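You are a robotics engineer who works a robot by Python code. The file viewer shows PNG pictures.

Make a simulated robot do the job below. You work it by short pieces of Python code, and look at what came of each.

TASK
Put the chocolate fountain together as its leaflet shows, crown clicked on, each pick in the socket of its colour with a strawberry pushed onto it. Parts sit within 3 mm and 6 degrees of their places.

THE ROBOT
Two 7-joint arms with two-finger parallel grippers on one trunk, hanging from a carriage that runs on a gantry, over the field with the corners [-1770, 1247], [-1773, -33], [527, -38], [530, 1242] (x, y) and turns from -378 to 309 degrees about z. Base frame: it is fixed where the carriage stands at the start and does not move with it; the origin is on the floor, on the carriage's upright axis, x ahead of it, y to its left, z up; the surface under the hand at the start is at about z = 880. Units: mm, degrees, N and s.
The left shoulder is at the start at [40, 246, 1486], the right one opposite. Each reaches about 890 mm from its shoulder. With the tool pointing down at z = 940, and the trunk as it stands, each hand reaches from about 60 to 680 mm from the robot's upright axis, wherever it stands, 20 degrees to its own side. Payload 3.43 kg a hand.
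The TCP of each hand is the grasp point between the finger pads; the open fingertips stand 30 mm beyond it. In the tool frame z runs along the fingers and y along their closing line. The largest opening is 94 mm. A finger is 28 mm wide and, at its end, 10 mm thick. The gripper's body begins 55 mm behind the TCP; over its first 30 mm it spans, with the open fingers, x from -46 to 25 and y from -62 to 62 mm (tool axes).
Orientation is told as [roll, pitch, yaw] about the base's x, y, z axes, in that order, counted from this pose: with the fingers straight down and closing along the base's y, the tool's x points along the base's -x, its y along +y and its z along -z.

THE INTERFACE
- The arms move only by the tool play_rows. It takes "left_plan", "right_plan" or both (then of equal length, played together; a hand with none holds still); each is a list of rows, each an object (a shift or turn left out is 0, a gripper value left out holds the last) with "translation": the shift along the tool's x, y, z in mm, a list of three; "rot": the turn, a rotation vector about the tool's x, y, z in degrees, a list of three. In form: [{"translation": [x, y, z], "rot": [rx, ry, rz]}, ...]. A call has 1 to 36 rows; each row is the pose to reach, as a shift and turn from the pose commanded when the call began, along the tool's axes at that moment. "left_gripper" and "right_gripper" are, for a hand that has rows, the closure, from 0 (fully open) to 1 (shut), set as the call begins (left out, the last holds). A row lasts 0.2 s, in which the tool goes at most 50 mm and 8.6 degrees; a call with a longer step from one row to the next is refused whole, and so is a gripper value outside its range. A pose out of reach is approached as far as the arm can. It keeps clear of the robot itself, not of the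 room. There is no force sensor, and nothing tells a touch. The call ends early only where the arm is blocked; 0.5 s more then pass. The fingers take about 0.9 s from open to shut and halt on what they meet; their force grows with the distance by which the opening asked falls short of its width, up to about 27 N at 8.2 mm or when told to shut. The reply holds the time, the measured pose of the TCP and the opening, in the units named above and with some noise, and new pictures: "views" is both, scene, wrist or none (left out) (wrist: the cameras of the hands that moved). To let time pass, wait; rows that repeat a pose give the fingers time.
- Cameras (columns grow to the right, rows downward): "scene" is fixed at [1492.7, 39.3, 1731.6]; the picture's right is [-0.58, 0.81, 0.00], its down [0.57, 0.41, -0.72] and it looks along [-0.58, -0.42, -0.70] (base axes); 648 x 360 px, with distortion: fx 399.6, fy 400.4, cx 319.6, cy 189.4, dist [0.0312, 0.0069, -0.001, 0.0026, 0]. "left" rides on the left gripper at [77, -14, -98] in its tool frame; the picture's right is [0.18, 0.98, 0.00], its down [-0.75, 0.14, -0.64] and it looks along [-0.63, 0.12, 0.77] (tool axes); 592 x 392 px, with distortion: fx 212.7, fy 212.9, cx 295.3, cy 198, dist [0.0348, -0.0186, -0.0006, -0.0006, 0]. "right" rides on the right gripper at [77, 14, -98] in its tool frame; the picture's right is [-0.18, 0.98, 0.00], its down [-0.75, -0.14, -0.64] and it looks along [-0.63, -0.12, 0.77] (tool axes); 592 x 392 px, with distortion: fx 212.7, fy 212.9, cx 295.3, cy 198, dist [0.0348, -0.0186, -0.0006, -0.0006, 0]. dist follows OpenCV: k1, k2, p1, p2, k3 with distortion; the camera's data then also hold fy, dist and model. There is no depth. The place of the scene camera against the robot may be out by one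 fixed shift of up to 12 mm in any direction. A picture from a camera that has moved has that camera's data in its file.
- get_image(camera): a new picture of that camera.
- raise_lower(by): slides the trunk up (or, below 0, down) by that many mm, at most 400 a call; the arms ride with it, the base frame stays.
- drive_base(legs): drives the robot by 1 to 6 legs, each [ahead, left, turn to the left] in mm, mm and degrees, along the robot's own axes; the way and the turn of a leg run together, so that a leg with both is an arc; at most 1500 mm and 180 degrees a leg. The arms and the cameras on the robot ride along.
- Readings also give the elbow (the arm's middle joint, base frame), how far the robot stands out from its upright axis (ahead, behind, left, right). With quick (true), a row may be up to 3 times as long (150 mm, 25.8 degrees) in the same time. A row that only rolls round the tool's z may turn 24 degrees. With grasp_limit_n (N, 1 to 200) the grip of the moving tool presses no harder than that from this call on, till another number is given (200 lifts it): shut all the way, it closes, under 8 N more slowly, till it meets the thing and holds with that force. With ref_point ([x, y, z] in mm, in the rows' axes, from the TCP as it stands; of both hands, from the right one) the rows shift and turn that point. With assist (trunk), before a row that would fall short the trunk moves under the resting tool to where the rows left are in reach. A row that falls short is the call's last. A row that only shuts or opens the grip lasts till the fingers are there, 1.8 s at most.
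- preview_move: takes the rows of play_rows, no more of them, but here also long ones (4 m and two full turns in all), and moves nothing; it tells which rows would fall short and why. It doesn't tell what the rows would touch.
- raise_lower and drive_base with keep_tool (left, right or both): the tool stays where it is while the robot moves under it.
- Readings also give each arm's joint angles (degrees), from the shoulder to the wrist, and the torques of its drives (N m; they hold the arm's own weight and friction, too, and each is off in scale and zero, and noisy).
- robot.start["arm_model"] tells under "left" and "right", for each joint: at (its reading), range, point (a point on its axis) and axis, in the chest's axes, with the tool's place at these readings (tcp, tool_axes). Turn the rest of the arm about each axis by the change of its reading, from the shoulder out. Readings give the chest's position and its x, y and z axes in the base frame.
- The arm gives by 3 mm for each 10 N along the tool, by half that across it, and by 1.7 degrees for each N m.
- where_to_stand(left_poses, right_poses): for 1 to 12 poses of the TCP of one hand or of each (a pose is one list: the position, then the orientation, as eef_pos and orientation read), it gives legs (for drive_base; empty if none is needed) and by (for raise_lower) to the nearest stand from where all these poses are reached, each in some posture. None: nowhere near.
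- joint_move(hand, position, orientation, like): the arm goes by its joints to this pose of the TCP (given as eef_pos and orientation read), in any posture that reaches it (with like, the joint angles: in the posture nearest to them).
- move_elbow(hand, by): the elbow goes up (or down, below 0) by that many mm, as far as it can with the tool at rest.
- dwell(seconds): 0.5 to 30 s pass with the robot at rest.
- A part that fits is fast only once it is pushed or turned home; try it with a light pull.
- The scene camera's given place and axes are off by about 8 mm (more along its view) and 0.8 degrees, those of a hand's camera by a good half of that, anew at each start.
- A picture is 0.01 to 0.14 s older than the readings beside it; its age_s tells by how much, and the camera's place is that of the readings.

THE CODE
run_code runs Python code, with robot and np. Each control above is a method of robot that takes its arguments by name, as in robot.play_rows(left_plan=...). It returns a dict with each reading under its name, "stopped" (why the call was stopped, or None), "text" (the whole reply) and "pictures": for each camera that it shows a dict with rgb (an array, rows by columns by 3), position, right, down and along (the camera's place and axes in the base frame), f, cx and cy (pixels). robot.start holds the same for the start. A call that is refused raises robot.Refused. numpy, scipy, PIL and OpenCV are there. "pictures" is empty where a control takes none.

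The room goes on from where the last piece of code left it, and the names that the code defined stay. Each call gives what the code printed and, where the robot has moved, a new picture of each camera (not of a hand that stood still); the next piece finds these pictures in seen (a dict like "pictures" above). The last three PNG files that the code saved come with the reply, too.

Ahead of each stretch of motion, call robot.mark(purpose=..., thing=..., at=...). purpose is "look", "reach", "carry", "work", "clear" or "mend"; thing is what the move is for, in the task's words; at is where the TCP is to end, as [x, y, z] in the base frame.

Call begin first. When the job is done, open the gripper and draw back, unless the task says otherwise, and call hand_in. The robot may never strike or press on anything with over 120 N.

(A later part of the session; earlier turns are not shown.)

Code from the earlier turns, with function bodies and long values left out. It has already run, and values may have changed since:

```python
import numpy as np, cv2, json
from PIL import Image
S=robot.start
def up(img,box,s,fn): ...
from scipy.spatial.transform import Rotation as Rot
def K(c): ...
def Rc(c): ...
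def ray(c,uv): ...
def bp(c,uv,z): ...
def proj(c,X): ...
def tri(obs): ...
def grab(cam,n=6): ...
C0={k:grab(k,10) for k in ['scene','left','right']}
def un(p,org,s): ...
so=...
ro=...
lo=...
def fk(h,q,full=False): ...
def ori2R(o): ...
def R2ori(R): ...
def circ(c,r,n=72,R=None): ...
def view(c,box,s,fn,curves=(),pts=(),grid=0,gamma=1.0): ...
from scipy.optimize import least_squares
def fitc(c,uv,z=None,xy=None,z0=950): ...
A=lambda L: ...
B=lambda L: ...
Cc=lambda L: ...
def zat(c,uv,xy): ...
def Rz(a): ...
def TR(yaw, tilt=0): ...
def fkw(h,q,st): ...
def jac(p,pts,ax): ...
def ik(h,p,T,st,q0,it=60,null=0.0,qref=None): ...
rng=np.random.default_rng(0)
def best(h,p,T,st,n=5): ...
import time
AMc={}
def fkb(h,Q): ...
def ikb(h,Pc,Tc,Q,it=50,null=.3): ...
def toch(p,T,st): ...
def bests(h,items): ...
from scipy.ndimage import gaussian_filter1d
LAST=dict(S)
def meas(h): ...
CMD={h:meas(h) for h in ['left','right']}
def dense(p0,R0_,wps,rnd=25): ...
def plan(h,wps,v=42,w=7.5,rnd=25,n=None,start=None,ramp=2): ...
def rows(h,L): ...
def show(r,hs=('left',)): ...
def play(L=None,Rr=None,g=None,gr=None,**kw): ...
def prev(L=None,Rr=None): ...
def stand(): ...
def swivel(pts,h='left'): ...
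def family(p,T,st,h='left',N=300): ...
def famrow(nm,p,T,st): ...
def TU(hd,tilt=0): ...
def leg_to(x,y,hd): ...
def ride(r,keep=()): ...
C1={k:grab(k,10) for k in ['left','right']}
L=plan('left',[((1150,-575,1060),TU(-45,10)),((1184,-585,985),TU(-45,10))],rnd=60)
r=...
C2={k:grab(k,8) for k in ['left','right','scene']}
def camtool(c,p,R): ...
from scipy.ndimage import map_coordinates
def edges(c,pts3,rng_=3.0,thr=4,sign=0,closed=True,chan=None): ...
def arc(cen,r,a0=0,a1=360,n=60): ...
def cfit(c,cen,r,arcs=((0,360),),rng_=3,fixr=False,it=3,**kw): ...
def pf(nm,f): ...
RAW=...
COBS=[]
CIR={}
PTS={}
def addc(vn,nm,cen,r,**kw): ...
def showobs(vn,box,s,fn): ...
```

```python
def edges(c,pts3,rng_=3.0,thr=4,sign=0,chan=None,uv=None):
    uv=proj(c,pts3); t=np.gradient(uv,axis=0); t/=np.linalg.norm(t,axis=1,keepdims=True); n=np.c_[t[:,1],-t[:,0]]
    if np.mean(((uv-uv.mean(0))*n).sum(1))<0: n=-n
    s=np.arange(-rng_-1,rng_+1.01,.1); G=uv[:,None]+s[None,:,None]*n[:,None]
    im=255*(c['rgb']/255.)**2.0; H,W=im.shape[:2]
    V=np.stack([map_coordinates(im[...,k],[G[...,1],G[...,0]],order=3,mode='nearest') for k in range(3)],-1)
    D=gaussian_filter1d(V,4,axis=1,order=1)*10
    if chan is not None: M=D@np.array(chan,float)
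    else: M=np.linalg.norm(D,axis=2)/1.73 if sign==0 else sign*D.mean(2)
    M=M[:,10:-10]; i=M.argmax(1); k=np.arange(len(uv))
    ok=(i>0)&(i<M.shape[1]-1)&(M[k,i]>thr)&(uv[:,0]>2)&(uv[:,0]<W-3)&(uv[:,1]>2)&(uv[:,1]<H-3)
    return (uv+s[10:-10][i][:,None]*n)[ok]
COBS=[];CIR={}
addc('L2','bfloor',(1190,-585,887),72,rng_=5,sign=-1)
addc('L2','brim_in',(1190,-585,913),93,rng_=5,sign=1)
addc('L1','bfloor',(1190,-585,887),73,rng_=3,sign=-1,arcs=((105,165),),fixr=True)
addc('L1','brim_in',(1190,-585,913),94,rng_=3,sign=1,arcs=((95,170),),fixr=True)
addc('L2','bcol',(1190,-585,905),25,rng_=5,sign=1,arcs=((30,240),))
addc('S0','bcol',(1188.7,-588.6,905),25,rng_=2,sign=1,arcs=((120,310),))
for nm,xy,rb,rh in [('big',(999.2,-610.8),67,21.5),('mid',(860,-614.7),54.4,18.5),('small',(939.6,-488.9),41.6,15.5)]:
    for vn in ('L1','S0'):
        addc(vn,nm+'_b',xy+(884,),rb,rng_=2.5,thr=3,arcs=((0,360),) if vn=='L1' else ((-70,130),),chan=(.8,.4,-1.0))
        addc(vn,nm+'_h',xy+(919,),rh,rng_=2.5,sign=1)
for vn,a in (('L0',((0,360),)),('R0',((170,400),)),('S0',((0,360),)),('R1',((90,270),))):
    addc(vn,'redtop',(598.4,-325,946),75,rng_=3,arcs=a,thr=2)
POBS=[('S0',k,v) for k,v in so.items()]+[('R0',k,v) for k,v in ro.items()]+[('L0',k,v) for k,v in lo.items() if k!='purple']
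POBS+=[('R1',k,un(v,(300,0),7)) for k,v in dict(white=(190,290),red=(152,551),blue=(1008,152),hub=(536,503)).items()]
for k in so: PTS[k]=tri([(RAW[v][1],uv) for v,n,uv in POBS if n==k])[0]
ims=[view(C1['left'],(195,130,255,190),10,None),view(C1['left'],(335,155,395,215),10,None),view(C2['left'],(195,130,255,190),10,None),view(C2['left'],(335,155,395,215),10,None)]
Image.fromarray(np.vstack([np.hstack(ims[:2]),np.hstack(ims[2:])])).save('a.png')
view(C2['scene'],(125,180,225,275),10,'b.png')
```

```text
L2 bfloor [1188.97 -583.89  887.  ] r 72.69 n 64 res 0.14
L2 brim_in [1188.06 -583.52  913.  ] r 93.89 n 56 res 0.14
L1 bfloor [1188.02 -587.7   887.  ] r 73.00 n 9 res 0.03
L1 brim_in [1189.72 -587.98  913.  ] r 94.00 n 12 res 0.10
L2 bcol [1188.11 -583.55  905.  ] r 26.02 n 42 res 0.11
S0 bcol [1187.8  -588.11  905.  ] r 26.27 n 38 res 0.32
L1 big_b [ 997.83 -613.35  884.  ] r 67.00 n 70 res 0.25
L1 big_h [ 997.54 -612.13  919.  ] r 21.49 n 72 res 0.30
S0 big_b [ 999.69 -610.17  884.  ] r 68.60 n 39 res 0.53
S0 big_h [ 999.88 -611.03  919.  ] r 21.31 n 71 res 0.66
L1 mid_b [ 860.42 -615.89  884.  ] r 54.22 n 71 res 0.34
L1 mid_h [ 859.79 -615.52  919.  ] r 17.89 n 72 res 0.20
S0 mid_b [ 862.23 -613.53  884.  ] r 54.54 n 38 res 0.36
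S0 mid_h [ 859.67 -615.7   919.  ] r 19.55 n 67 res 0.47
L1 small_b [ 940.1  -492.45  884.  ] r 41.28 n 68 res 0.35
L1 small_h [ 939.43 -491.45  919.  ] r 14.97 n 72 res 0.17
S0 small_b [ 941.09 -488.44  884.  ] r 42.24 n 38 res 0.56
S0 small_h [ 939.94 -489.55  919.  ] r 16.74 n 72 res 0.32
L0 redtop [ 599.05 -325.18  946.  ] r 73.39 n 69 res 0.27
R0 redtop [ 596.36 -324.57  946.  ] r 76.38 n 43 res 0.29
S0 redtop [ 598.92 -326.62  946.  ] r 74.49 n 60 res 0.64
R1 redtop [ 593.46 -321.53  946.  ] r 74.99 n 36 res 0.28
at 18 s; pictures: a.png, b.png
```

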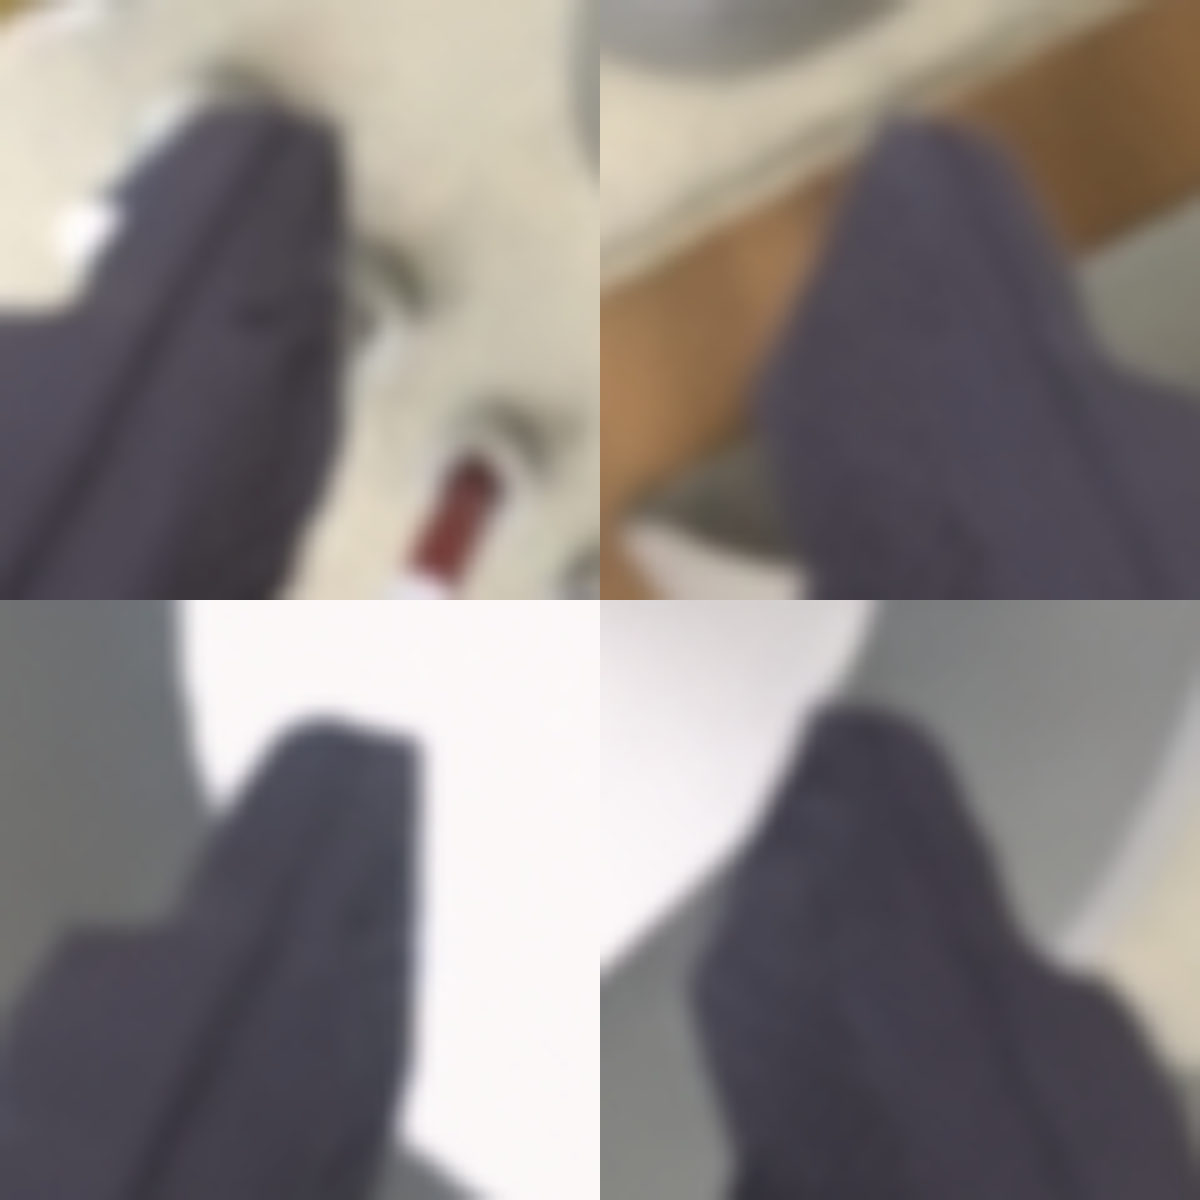

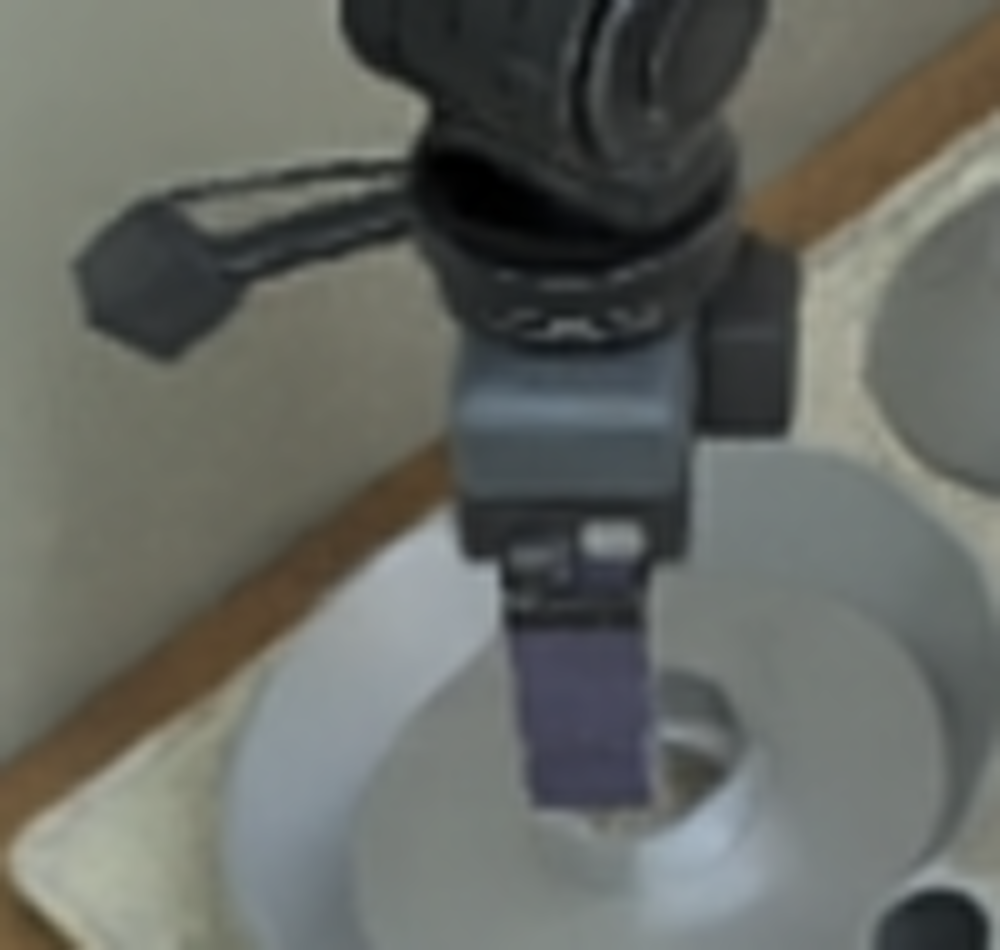

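```python
MP=np.array([76.7,-14.2,-97.2]); MR=np.array([[0.1832,0.9831,0.0009],[-0.7541,0.1411,-0.6415],[-0.6308,0.1168,0.7671]]); U,_,Vt=np.linalg.svd(MR); MR=U@Vt
def toolpose(c): # nominal left camera -> tool pose
    R=Rc(c).T@MR; return np.array(c['position'])-R@MP,R
def corr(c,d):
    R=Rc(c); c2=dict(c); c2['position']=np.array(c['position'])+R.T@d[:3]
    R2=Rot.from_rotvec(np.radians(d[3:6])).as_matrix().T@R
    c2['right'],c2['down'],c2['along']=R2; return c2
toolcam=dict(C0['left']); toolcam.update(position=MP,right=MR[0],down=MR[1],along=MR[2])
FOBS=[]
for gap,pl in [(93.9,[(342,122),(345,440),(285,115),(150,400)]),(82.9,[(425,138),(420,450),(212,102),(87,385)])]:
    for (x,sy,org),p in zip([(14,-1,(195,130)),(-14,-1,(195,130)),(14,1,(335,155)),(-14,1,(335,155))],pl):
        FOBS.append((np.array([x,sy*gap/2,30.]),un(p,org,10)))
        print(proj(toolcam,FOBS[-1][0]).round(1),FOBS[-1][1].round(1))
CAL={k:np.zeros(6) for k in ['left','right','scene']}
def bundle(vsig=(.4,.06),verbose=True):
    cn=list(CIR);pn=list(PTS);vn=[v for v in RAW if RAW[v][0]!='scene']
    x0=np.r_[CAL['left'],CAL['right'],CAL['scene'],np.ravel([CIR[k] for k in cn]),np.ravel([PTS[k] for k in pn]),np.zeros(6*len(vn)),np.zeros(3)]
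    def unpack(x):
        cal=dict(left=x[:6],right=x[6:12],scene=x[12:18]); i=18
        ci={k:x[i+4*j:i+4*j+4] for j,k in enumerate(cn)}; i+=4*len(cn)
        pt={k:x[i+3*j:i+3*j+3] for j,k in enumerate(pn)}; i+=3*len(pn)
        dv={k:x[i+6*j:i+6*j+6] for j,k in enumerate(vn)}; i+=6*len(vn)
        return cal,ci,pt,dv,x[i:]
    def res(x):
        cal,ci,pt,dv,ex=unpack(x); cams={v:corr(c,cal[k]+dv.get(v,0)) for v,(k,c) in RAW.items()}; R=[]
        for v,n,uv in COBS:
            c=cams[v]; P=bp(c,uv,ci[n][2]); d=P[:,:2]-ci[n][:2]; rr=np.linalg.norm(d,axis=1)
            px=np.linalg.norm(P[0]-c['position'])/c['f']; R.append((rr-ci[n][3])/px/.5*np.sqrt(min(1,6/len(uv))))
        for v,n,uv in POBS: R.append((proj(cams[v],pt[n])-uv)/.5)
        tc=corr(toolcam,cal['left'])
        for X,uv in FOBS: R.append((proj(tc,X+[np.sign(X[0])*ex[0],np.sign(X[1])*ex[1],ex[2]])-uv)/np.array([.6,1.2]))
        R.append(ex/.7)
        for k,s,a in (('left',3,.35),('right',3,.35),('scene',8,.6)): R+= [cal[k][:3]/s,cal[k][3:]/a]
        for v in vn: R+=[dv[v][:3]/vsig[0],dv[v][3:]/vsig[1]]
        for g in SAMEXY:
            g=[(ci[k] if k in ci else pt[k])[:2] for k in g if k in ci or k in pt]
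            for a in g[1:]: R.append((a-g[0])/.2)
        for g in SAMEZ:
            g=[(ci[k] if k in ci else pt[k])[2] for k in g if k in ci or k in pt]; R.append((np.array(g)-np.mean(g))/.2)
        return np.concatenate(R)
    o=least_squares(res,x0,loss='soft_l1',max_nfev=25,x_scale='jac'); cal,ci,pt,dv,ex=unpack(o.x)
    CAL.update(cal);CIR.update(ci);PTS.update(pt)
    cov=np.sqrt(np.diag(np.linalg.pinv(o.jac.T@o.jac)))
    if verbose:
        for j,k in enumerate(cal): print(k,cal[k].round(2),'+-',cov[6*j:6*j+6].round(2))
        print('left mount in tool',corr(toolcam,cal['left'])['position'].round(2),'ex',ex.round(2),'cost',o.cost,len(o.fun))
        for k in ci: print(k,ci[k].round(1))
        for k in pt: print(k,pt[k].round(1))
    return dv
SAMEXY=[['bfloor','brim_in','bcol'],['big_b','big_h'],['mid_b','mid_h'],['small_b','small_h'],['redtop','hub','pin']]
SAMEZ=[['big_b','mid_b','small_b'],['red','yellow','green','blue','purple','white']]
t0=time.time();dv=bundle();print(time.time()-t0)
```

```text
[225.3 135.4] [228.8 141.8]
[226.4 172.7] [229.  173.6]
[367.5 159.9] [363. 166.]
[352.7 192. ] [349.6 194.6]
[234.3 137. ] [237.  143.4]
[234.3 174. ] [236.6 174.6]
[359.7 158.6] [355.8 164.8]
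[345.8 190.9] [343.2 193. ]
left [ 0.31 -2.41 -7.83 -0.33  0.1  -0.56] +- [0.54 0.83 1.74 0.22 0.18 0.17]
right [-0.76  2.02  7.52 -0.12 -0.34 -0.23] +- [2.38 2.09 1.95 0.24 0.28 0.19]
scene [-3.97 -1.77 -2.9   0.    0.04 -0.23] +- [5.61 5.1  3.04 0.25 0.26 0.16]
left mount in tool [  83.51  -15.15 -101.66] ex [-0.78  0.11 -0.02] cost 26.5221955863178 1323
bfloor [1192.3 -586.4  891.5   73.2]
brim_in [1192.3 -586.4  920.6   93.1]
bcol [1192.3 -586.4  911.4   26. ]
big_b [1001.5 -614.1  883.1   68.1]
big_h [1001.5 -614.   919.4   21.7]
mid_b [ 862.  -618.5  883.1   55.1]
mid_h [ 862.  -618.5  920.6   18.5]
small_b [ 941.6 -492.2  883.1   42. ]
small_h [ 941.6 -492.2  920.7   15.7]
redtop [ 598.6 -330.5  947.4   74.9]
red [ 594.  -454.4  914.7]
yellow [ 704.2 -394.9  914.7]
green [ 705.5 -271.   914.7]
blue [ 600.  -206.2  914.8]
purple [ 491.3 -266.2  914.7]
white [ 488.8 -389.9  914.8]
pin [ 598.6 -330.4  977.5]
hub [ 598.6 -330.4  952.5]
26.270561695098877
at 18 s; pictures: none, as the robot has not moved
```

```python
def cc(k,c): return corr(c,CAL[k])
p,R=toolpose(C2['left']); print(p,R2ori(R))
fb=[p+R@np.array([x,y,z]) for x in(-14,14) for y in (-51.5,-41.5,41.5,51.5) for z in (30,)]
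view(cc('scene',C2['scene']),(165,235,205,275),24,'a.png',pts=fb)
ims=[view(C2['right'],(190,140,250,200),10,None),view(C2['right'],(350,112,410,172),10,None),view(C0['right'],(190,140,250,200),10,None),view(C0['right'],(350,112,410,172),10,None)]
Image.fromarray(np.vstack([np.hstack(ims[:2]),np.hstack(ims[2:])])).save('b.png')
```

```text
[1184.99132177 -583.01218291  984.21327207] [  0.02322848  10.24544573 134.98837399]
at 18 s; pictures: a.png, b.png
```

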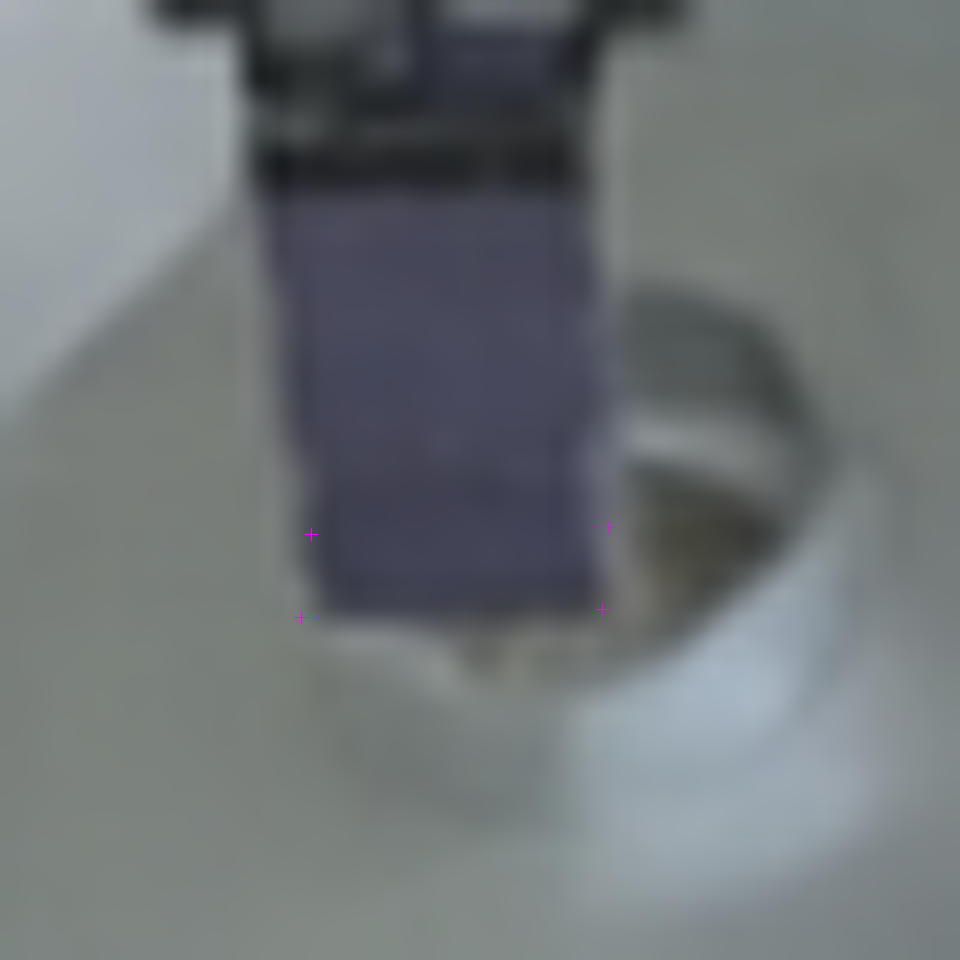

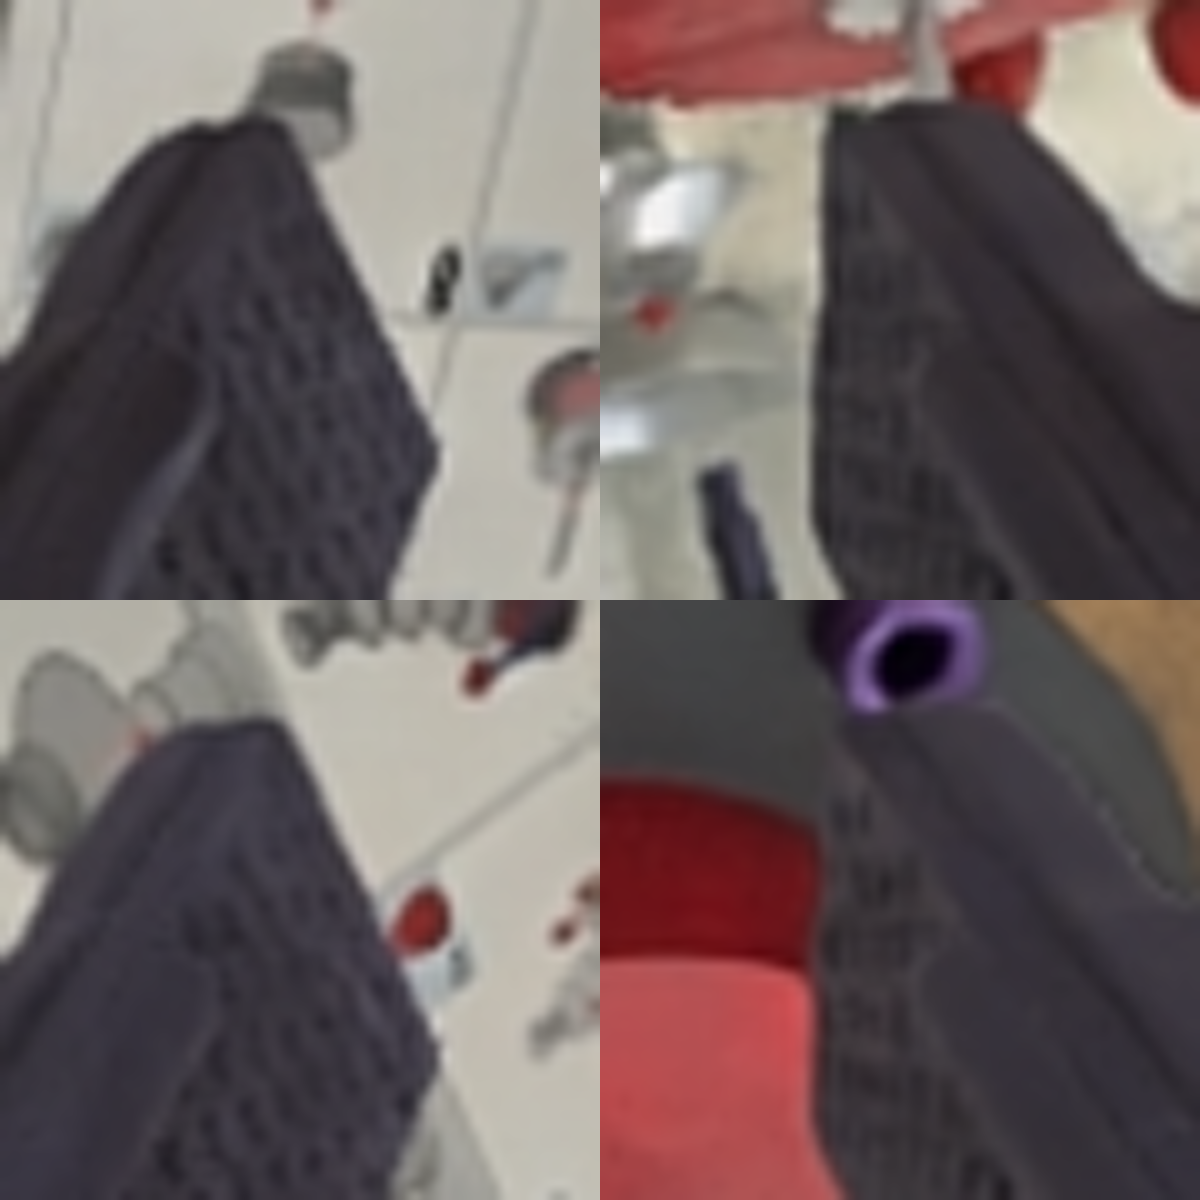

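```python
FOBSR=[(np.array([x,sy*46.95,30.]),un(p,org,10)) for (x,sy,org),p in zip([(14,-1,(190,140)),(-14,-1,(190,140)),(14,1,(350,112)),(-14,1,(350,112))],[(281,120),(440,455),(225,110),(210,530)])]
MRr=MR*np.array([[-1,1,-1],[1,-1,1],[1,-1,1]]); toolcamR=dict(C0['right']); toolcamR.update(position=MP*[1,-1,1],right=MRr[0],down=MRr[1],along=MRr[2])
for X,uv in FOBSR: print(proj(cc('right',toolcamR),X).round(1),uv.round(1))
def now():
    c=robot.get_image(camera='left')['pictures']['left']; return toolpose(c)
def sync(): CMD['left']=now(); return CMD['left']
def hold(n=1): return [CMD['left']]*n
def where(): p,R=now(); print('  tool',p.round(2),R2ori(R).round(2),'vs cmd',(p-CMD['left'][0]).round(2)); return p,R
sync()
robot.mark(purpose='reach',thing='bowl of the chocolate fountain',at=[1189,-583,927])
L=plan('left',[((1189.3,-583.4,927),TU(-45,10))],v=22)
r=play(L); where()
r=play(hold(),g=1.0); where()
```

```text
[221.8 153.9] [217.6 151.6]
[237.5 188.2] [233.6 185. ]
[372.5 127.8] [372.  122.6]
[370.5 168.2] [370.6 164.6]
t 19.0 stopped None stand [521.5, -37.1, -111.5] 1402.9
  left [1191.0, -585.8, 927.2] [-0.1, 9.8, 134.8] gap 82.9 q [20.0, 72.0, -35.8, 31.6, -58.6, 0.3, -72.6] elbow [1001.7, -339.1, 1298.2] 
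    tq [10.31, 16.12, 3.03, 0.18, 1.1, -0.08, 0.49] meas-cmd [ 1.7 -2.4  0.2]
  tool [1191.65 -584.98  927.53] [  0.04   9.75 134.89] vs cmd [ 2.35 -1.58  0.53]
t 20.3 stopped None stand [521.5, -37.1, -111.5] 1402.9
  left [1190.9, -585.9, 927.2] [0.0, 9.8, 134.9] gap 56.3 q [20.0, 72.0, -35.8, 31.6, -58.6, 0.3, -72.5] elbow [1001.7, -339.1, 1298.2] 
    tq [10.49, 15.14, 3.17, 0.31, 0.87, -0.09, 0.38] meas-cmd [ 1.6 -2.5  0.2]
  tool [1191.59 -585.11  927.5 ] [  0.05   9.77 134.88] vs cmd [ 2.29 -1.71  0.5 ]
at 20 s; pictures: scene, left
```

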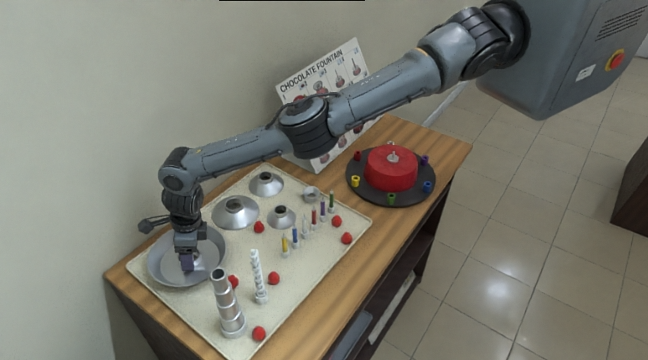

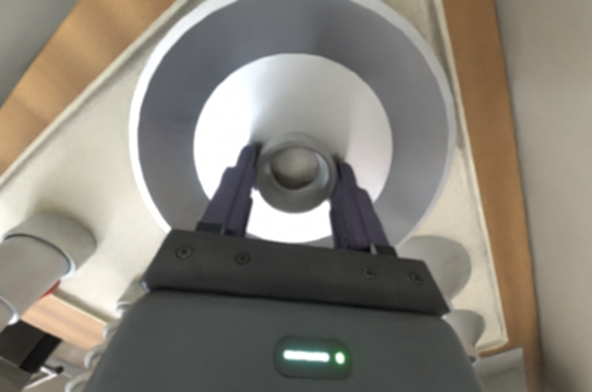

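```python
CAL['right']=least_squares(lambda d:np.r_[np.ravel([(proj(corr(toolcamR,d),X-[.78*np.sign(X[0]),0,0])-uv)/.7 for X,uv in FOBSR]),(d-CAL['right'])/np.array([2,2,2,.2,.2,.2])],CAL['right']).x; print(CAL['right'].round(2))
C3=grab('left',6); c=cc('left',C3); p,R=toolpose(C3)
f1=pf('floor',cfit(c,CIR['bfloor'][:3],73.2,sign=-1,rng_=5)); f2=pf('rim',cfit(c,CIR['brim_in'][:3],93.1,sign=1,rng_=5)); f3=pf('col',cfit(c,CIR['bcol'][:3],26,sign=1,rng_=5,arcs=((70,200),),fixr=True))
BOWL=R.T@(f1[0]-p); BOWLUP=R.T@[0,0,1]; print(BOWL,BOWLUP)
def upmargin(p,T,st,lo=100,hi=165):
    a,b=toch(p,T,st); n=24
    Q=np.array([15,110,-50,90,-45,15,-30.])+rng.normal(0,1,(n,7))*[25,15,25,20,20,20,40]
    Q,nn,m,pts=ikb('left',np.tile(a,(n,1)),np.tile(b,(n,1,1)),np.clip(Q,AMc['left'][7][:,0],AMc['left'][7][:,1]),it=35,null=.15)
    sw=swivel(pts); ok=(nn<1)&(sw>lo)&(sw<hi); return int(m[ok].max()) if ok.any() else -1
for tilt in (0,15):
  for st in [(525,20,-95,1450),(525,60,-100,1450),(525,100,-105,1450),(525,60,-100,1520),(525,100,-105,1520),(525,60,-110,1480)]:
    print(tilt,st,[upmargin(p,TU(hd,tilt),st) for p,hd in [((1166,-365,1055),-45),((1254,-369,1075),-40),((1240,-369,1150),-40),((900,-400,1330),-80),((598,-330,1345),-110),((598,-330,1135),-110),((598,-330,992),-110)]])
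```

```text
[ 0.68  3.63 11.36 -0.13 -0.35 -0.12]
floor [1193.53 -586.98  891.5 ] r 72.82 n 58 res 0.12
rim [1193.31 -587.11  920.61] r 92.69 n 40 res 0.07
col [1192.99 -586.74  911.37] r 26.00 n 26 res 0.09
[-3.45337496 -0.09098171 35.93580629] [ 0.16977285  0.00084334 -0.98548286]
0 (525, 20, -95, 1450) [27, 14, 33, 16, 14, 16, 14]
0 (525, 60, -100, 1450) [32, 13, 35, 16, 13, 14, 18]
0 (525, 100, -105, 1450) [32, 13, 35, 16, 10, 13, 13]
0 (525, 60, -100, 1520) [30, 20, 19, 21, 14, 14, -1]
0 (525, 100, -105, 1520) [29, 10, 16, 22, 12, 13, -1]
0 (525, 60, -110, 1480) [45, 49, 39, 18, 7, 11, 18]
15 (525, 20, -95, 1450) [44, 44, 37, 13, 5, 8, 24]
15 (525, 60, -100, 1450) [45, 44, 37, 17, 7, 11, 23]
15 (525, 100, -105, 1450) [45, 46, 38, 21, 10, 12, -1]
15 (525, 60, -100, 1520) [46, 42, 44, 16, 5, 13, 32]
15 (525, 100, -105, 1520) [49, 44, 45, 20, 8, 12, -1]
15 (525, 60, -110, 1480) [40, 43, 34, 11, -1, 6, 25]
at 20 s; pictures: none, as the robot has not moved
```

```python
robot.mark(purpose='carry',thing='bowl of the chocolate fountain',at=[598,-327,992])
r=robot.raise_lower(by=90); ride(r); sync()
L=plan('left',[((1000,-520,1065),TU(-65,10)),((560,-440,1065),TU(-115,10))],v=38,rnd=120)
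r=prev(L)
if 'every row' in r['text']: r=play(L); where()
```

```text
t 22.0 stopped None stand [521.5, -37.1, -111.5] 1492.4
  left [1189.8, -583.6, 1016.0] [-0.1, 9.8, 134.9] gap 56.3 q [19.6, 72.2, -35.6, 32.0, -58.5, 0.4, -72.3] elbow [1001.3, -338.7, 1387.4] 
    tq [11.09, 16.43, 3.81, 0.55, 0.96, -0.06, 0.39] meas-cmd [0. 0. 0.]
20 rows: every row is in reach
t 26.5 stopped None stand [521.5, -37.1, -111.5] 1492.9
  left [561.1, -441.7, 1064.9] [-0.2, 10.0, 64.9] gap 56.3 q [52.4, 45.9, -77.9, 119.5, -84.1, -39.0, -25.8] elbow [863.3, -439.4, 1340.1] 
    tq [20.26, 0.03, 6.16, 5.67, 0.6, -0.2, 0.46] meas-cmd [ 1.1 -1.7 -0.1]
  tool [ 561.04 -441.39 1065.39] [-0.15  9.84 64.94] vs cmd [ 1.04 -1.39  0.39]
at 26 s; pictures: scene, right, left
```

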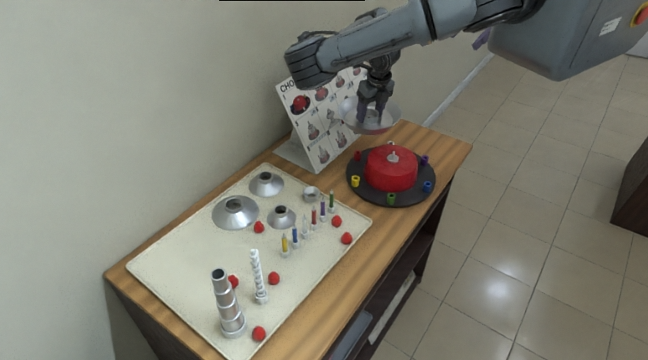

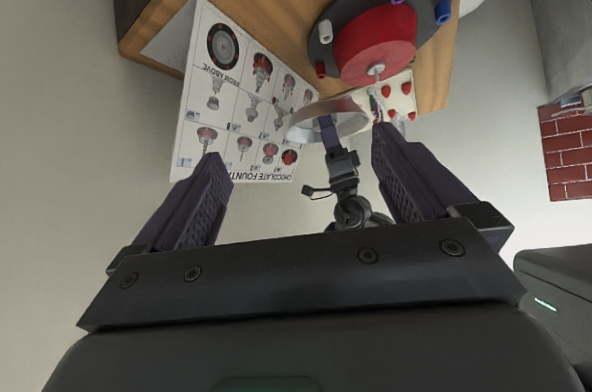

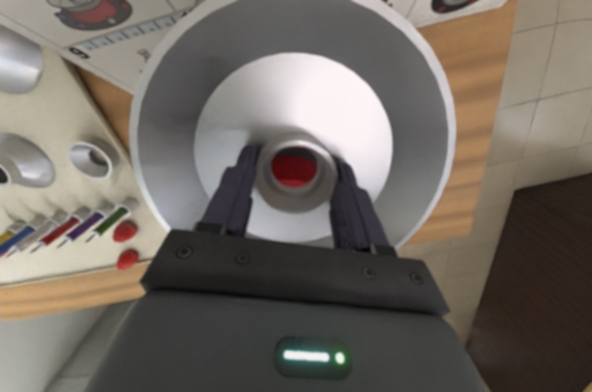

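```python
C4={k:grab(k,6) for k in ['left','right','scene']}
r=robot.drive_base(legs=[leg_to(524,75,-103)]); ride(r); sync(); where()
C5={k:grab(k,6) for k in ['left','right','scene']}
```

```text
t 27.9 stopped None stand [520.6, 78.4, -102.9] 1492.7
  left [621.5, -320.0, 1062.8] [-0.1, 9.9, 73.1] gap 56.3 q [52.4, 45.9, -77.8, 119.5, -84.1, -39.0, -25.8] elbow [920.9, -269.5, 1337.2] 
    tq [20.63, 0.6, 6.08, 5.77, 0.74, -0.38, 0.49] meas-cmd [0. 0. 0.]
  tool [ 623.03 -318.46 1065.17] [-0.09  9.87 73.23] vs cmd [0. 0. 0.]
at 28 s; pictures: scene, right, left
```

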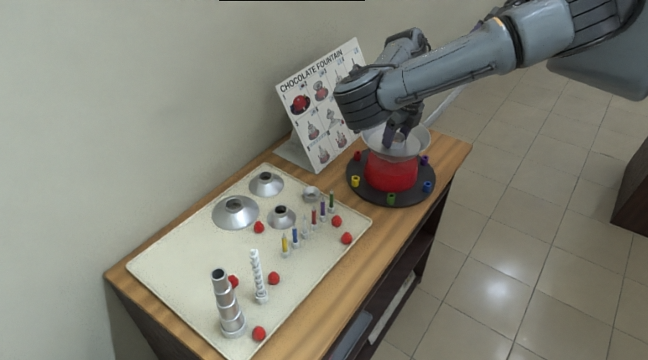

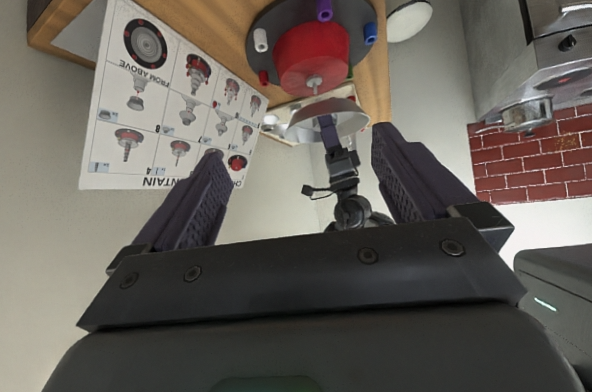

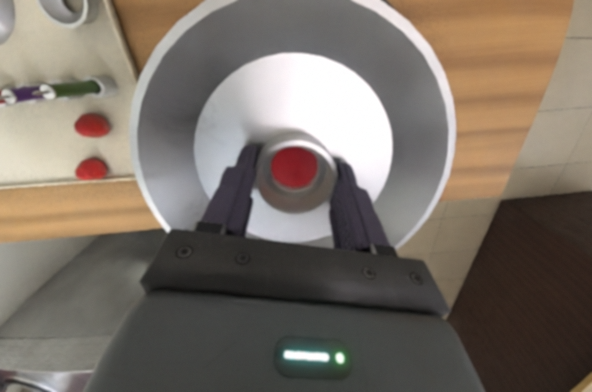

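```python
FC=np.array([598.6,-330.4])
p,R=toolpose(C5['left']); c=cc('left',C5['left']); b=p+R@BOWL
f1=pf('floor',cfit(c,b,72.8,sign=-1,rng_=4)); f2=pf('rim',cfit(c,b+[0,0,29.1],92.7,sign=1,rng_=4)); print('pred',b, R@BOWLUP)
Rp=TU(-107,9.78)
tgt=np.r_[FC,947.4+8.4+13]-Rp@BOWL; print(tgt)
L=plan('left',[((tgt[0],tgt[1],1030),Rp),(tgt,Rp)],v=22,rnd=15)
r=prev(L)
if 'every row' in r['text']: r=play(L); where()
C6={k:grab(k,6) for k in ['left','right','scene']}
p,R=toolpose(C6['left']); b=p+R@BOWL
view(cc('left',C6['left']),(250,120,340,220),11,'a.png',[circ(np.r_[FC,952.5],16)],pts=[np.r_[FC,977.5],np.r_[FC,952.5]])
im=view(cc('right',C6['right']),(250,15,380,140),9,None,[circ(b+[0,0,29],97),circ(np.r_[FC,947.4],75)]); Image.fromarray(im[::-1,::-1].copy()).save('b.png')
```

```text
floor [ 622.24 -321.43 1029.17] r 72.72 n 56 res 0.09
rim [ 622.22 -321.09 1058.27] r 92.72 n 40 res 0.10
pred [ 622.37462384 -321.14102842 1029.17102232] [-0.00172238  0.00232516  0.99999581]
[ 599.30270914 -327.79035691 1004.80016962]
6 rows: every row is in reach
t 29.6 stopped None stand [520.6, 78.8, -102.8] 1492.6
  left [597.6, -329.4, 1004.1] [-0.2, 9.9, 73.1] gap 56.3 q [57.1, 41.0, -92.3, 109.0, -68.2, -39.5, -32.9] elbow [892.1, -291.1, 1341.0] 
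    tq [21.21, -0.41, 5.8, 5.74, 0.91, -0.24, 0.42] meas-cmd [-1.7 -1.6 -0.7]
  tool [ 597.51 -329.71 1005.15] [-0.25  9.85 73.15] vs cmd [-1.8  -1.92  0.35]
at 30 s; pictures: scene, left, a.png, b.png
```

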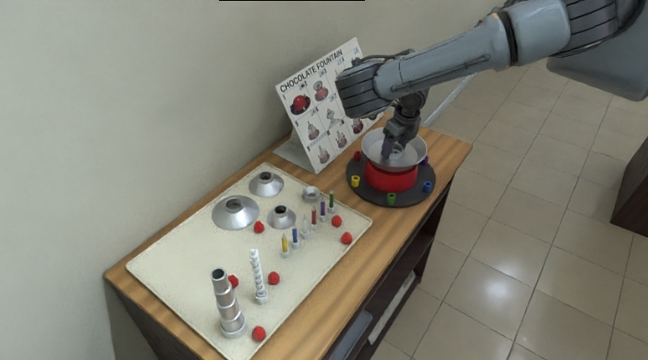

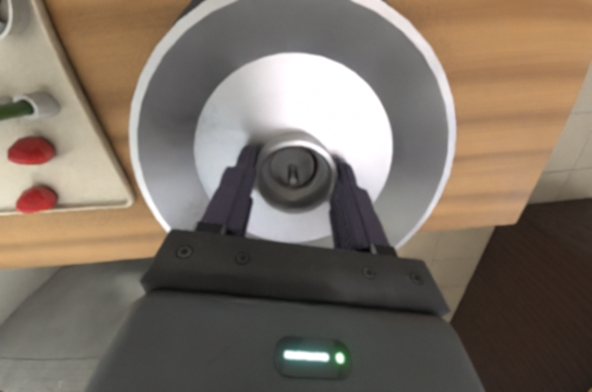

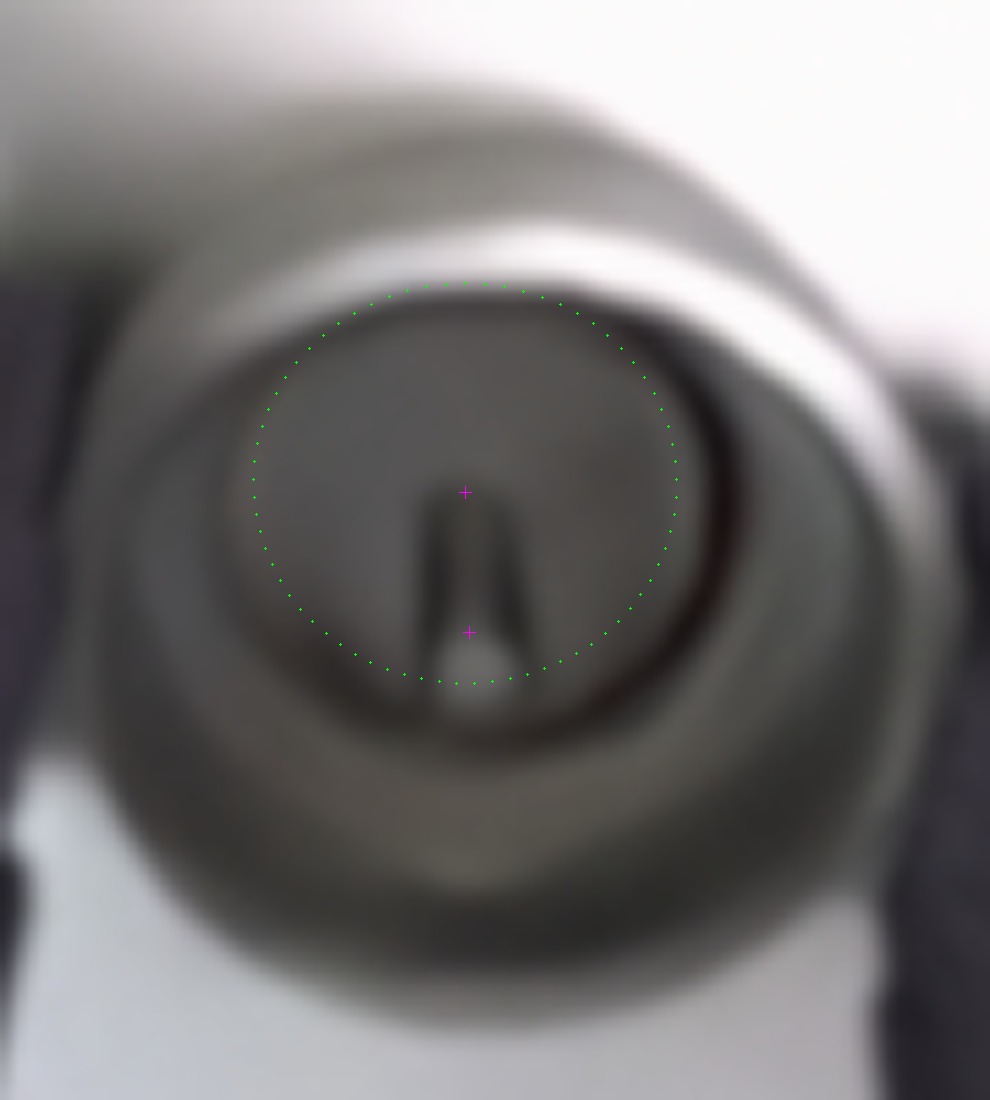

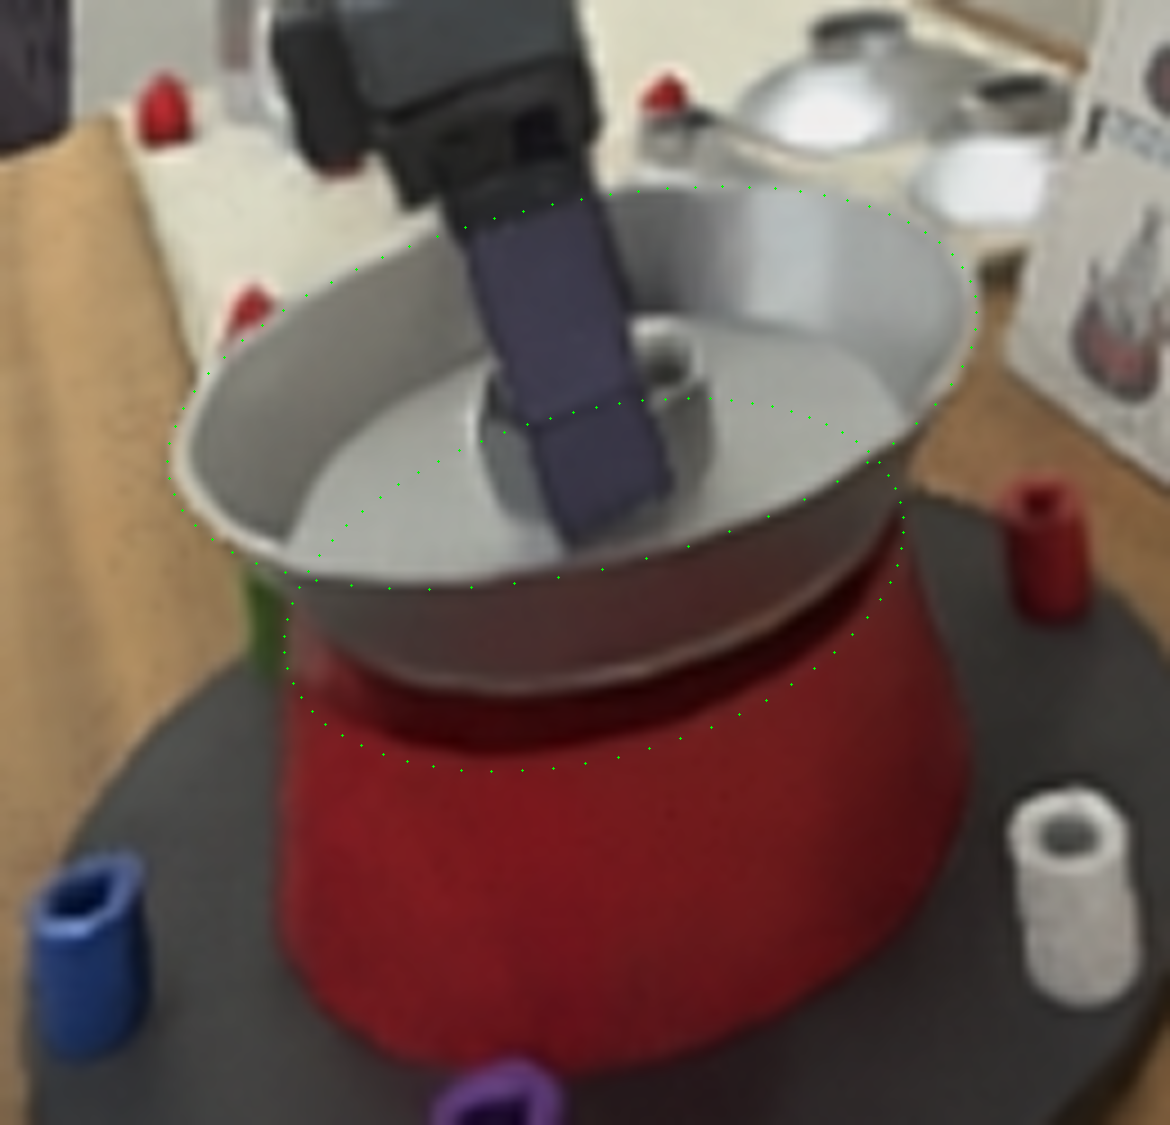

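```python
view(cc('right',C5['right']),(240,0,390,110),9,'a.png',[circ(np.r_[FC,947.4],75)],pts=list(PTS.values()))
view(cc('left',C6['left']),(265,140,325,200),18,'b.png',gamma=.5)
view(cc('right',C4['right']),(305,0,465,110),8,'c.png',[circ(np.r_[FC,947.4],75)],pts=list(PTS.values()))
```

```text
at 30 s; pictures: a.png, b.png, c.png
```

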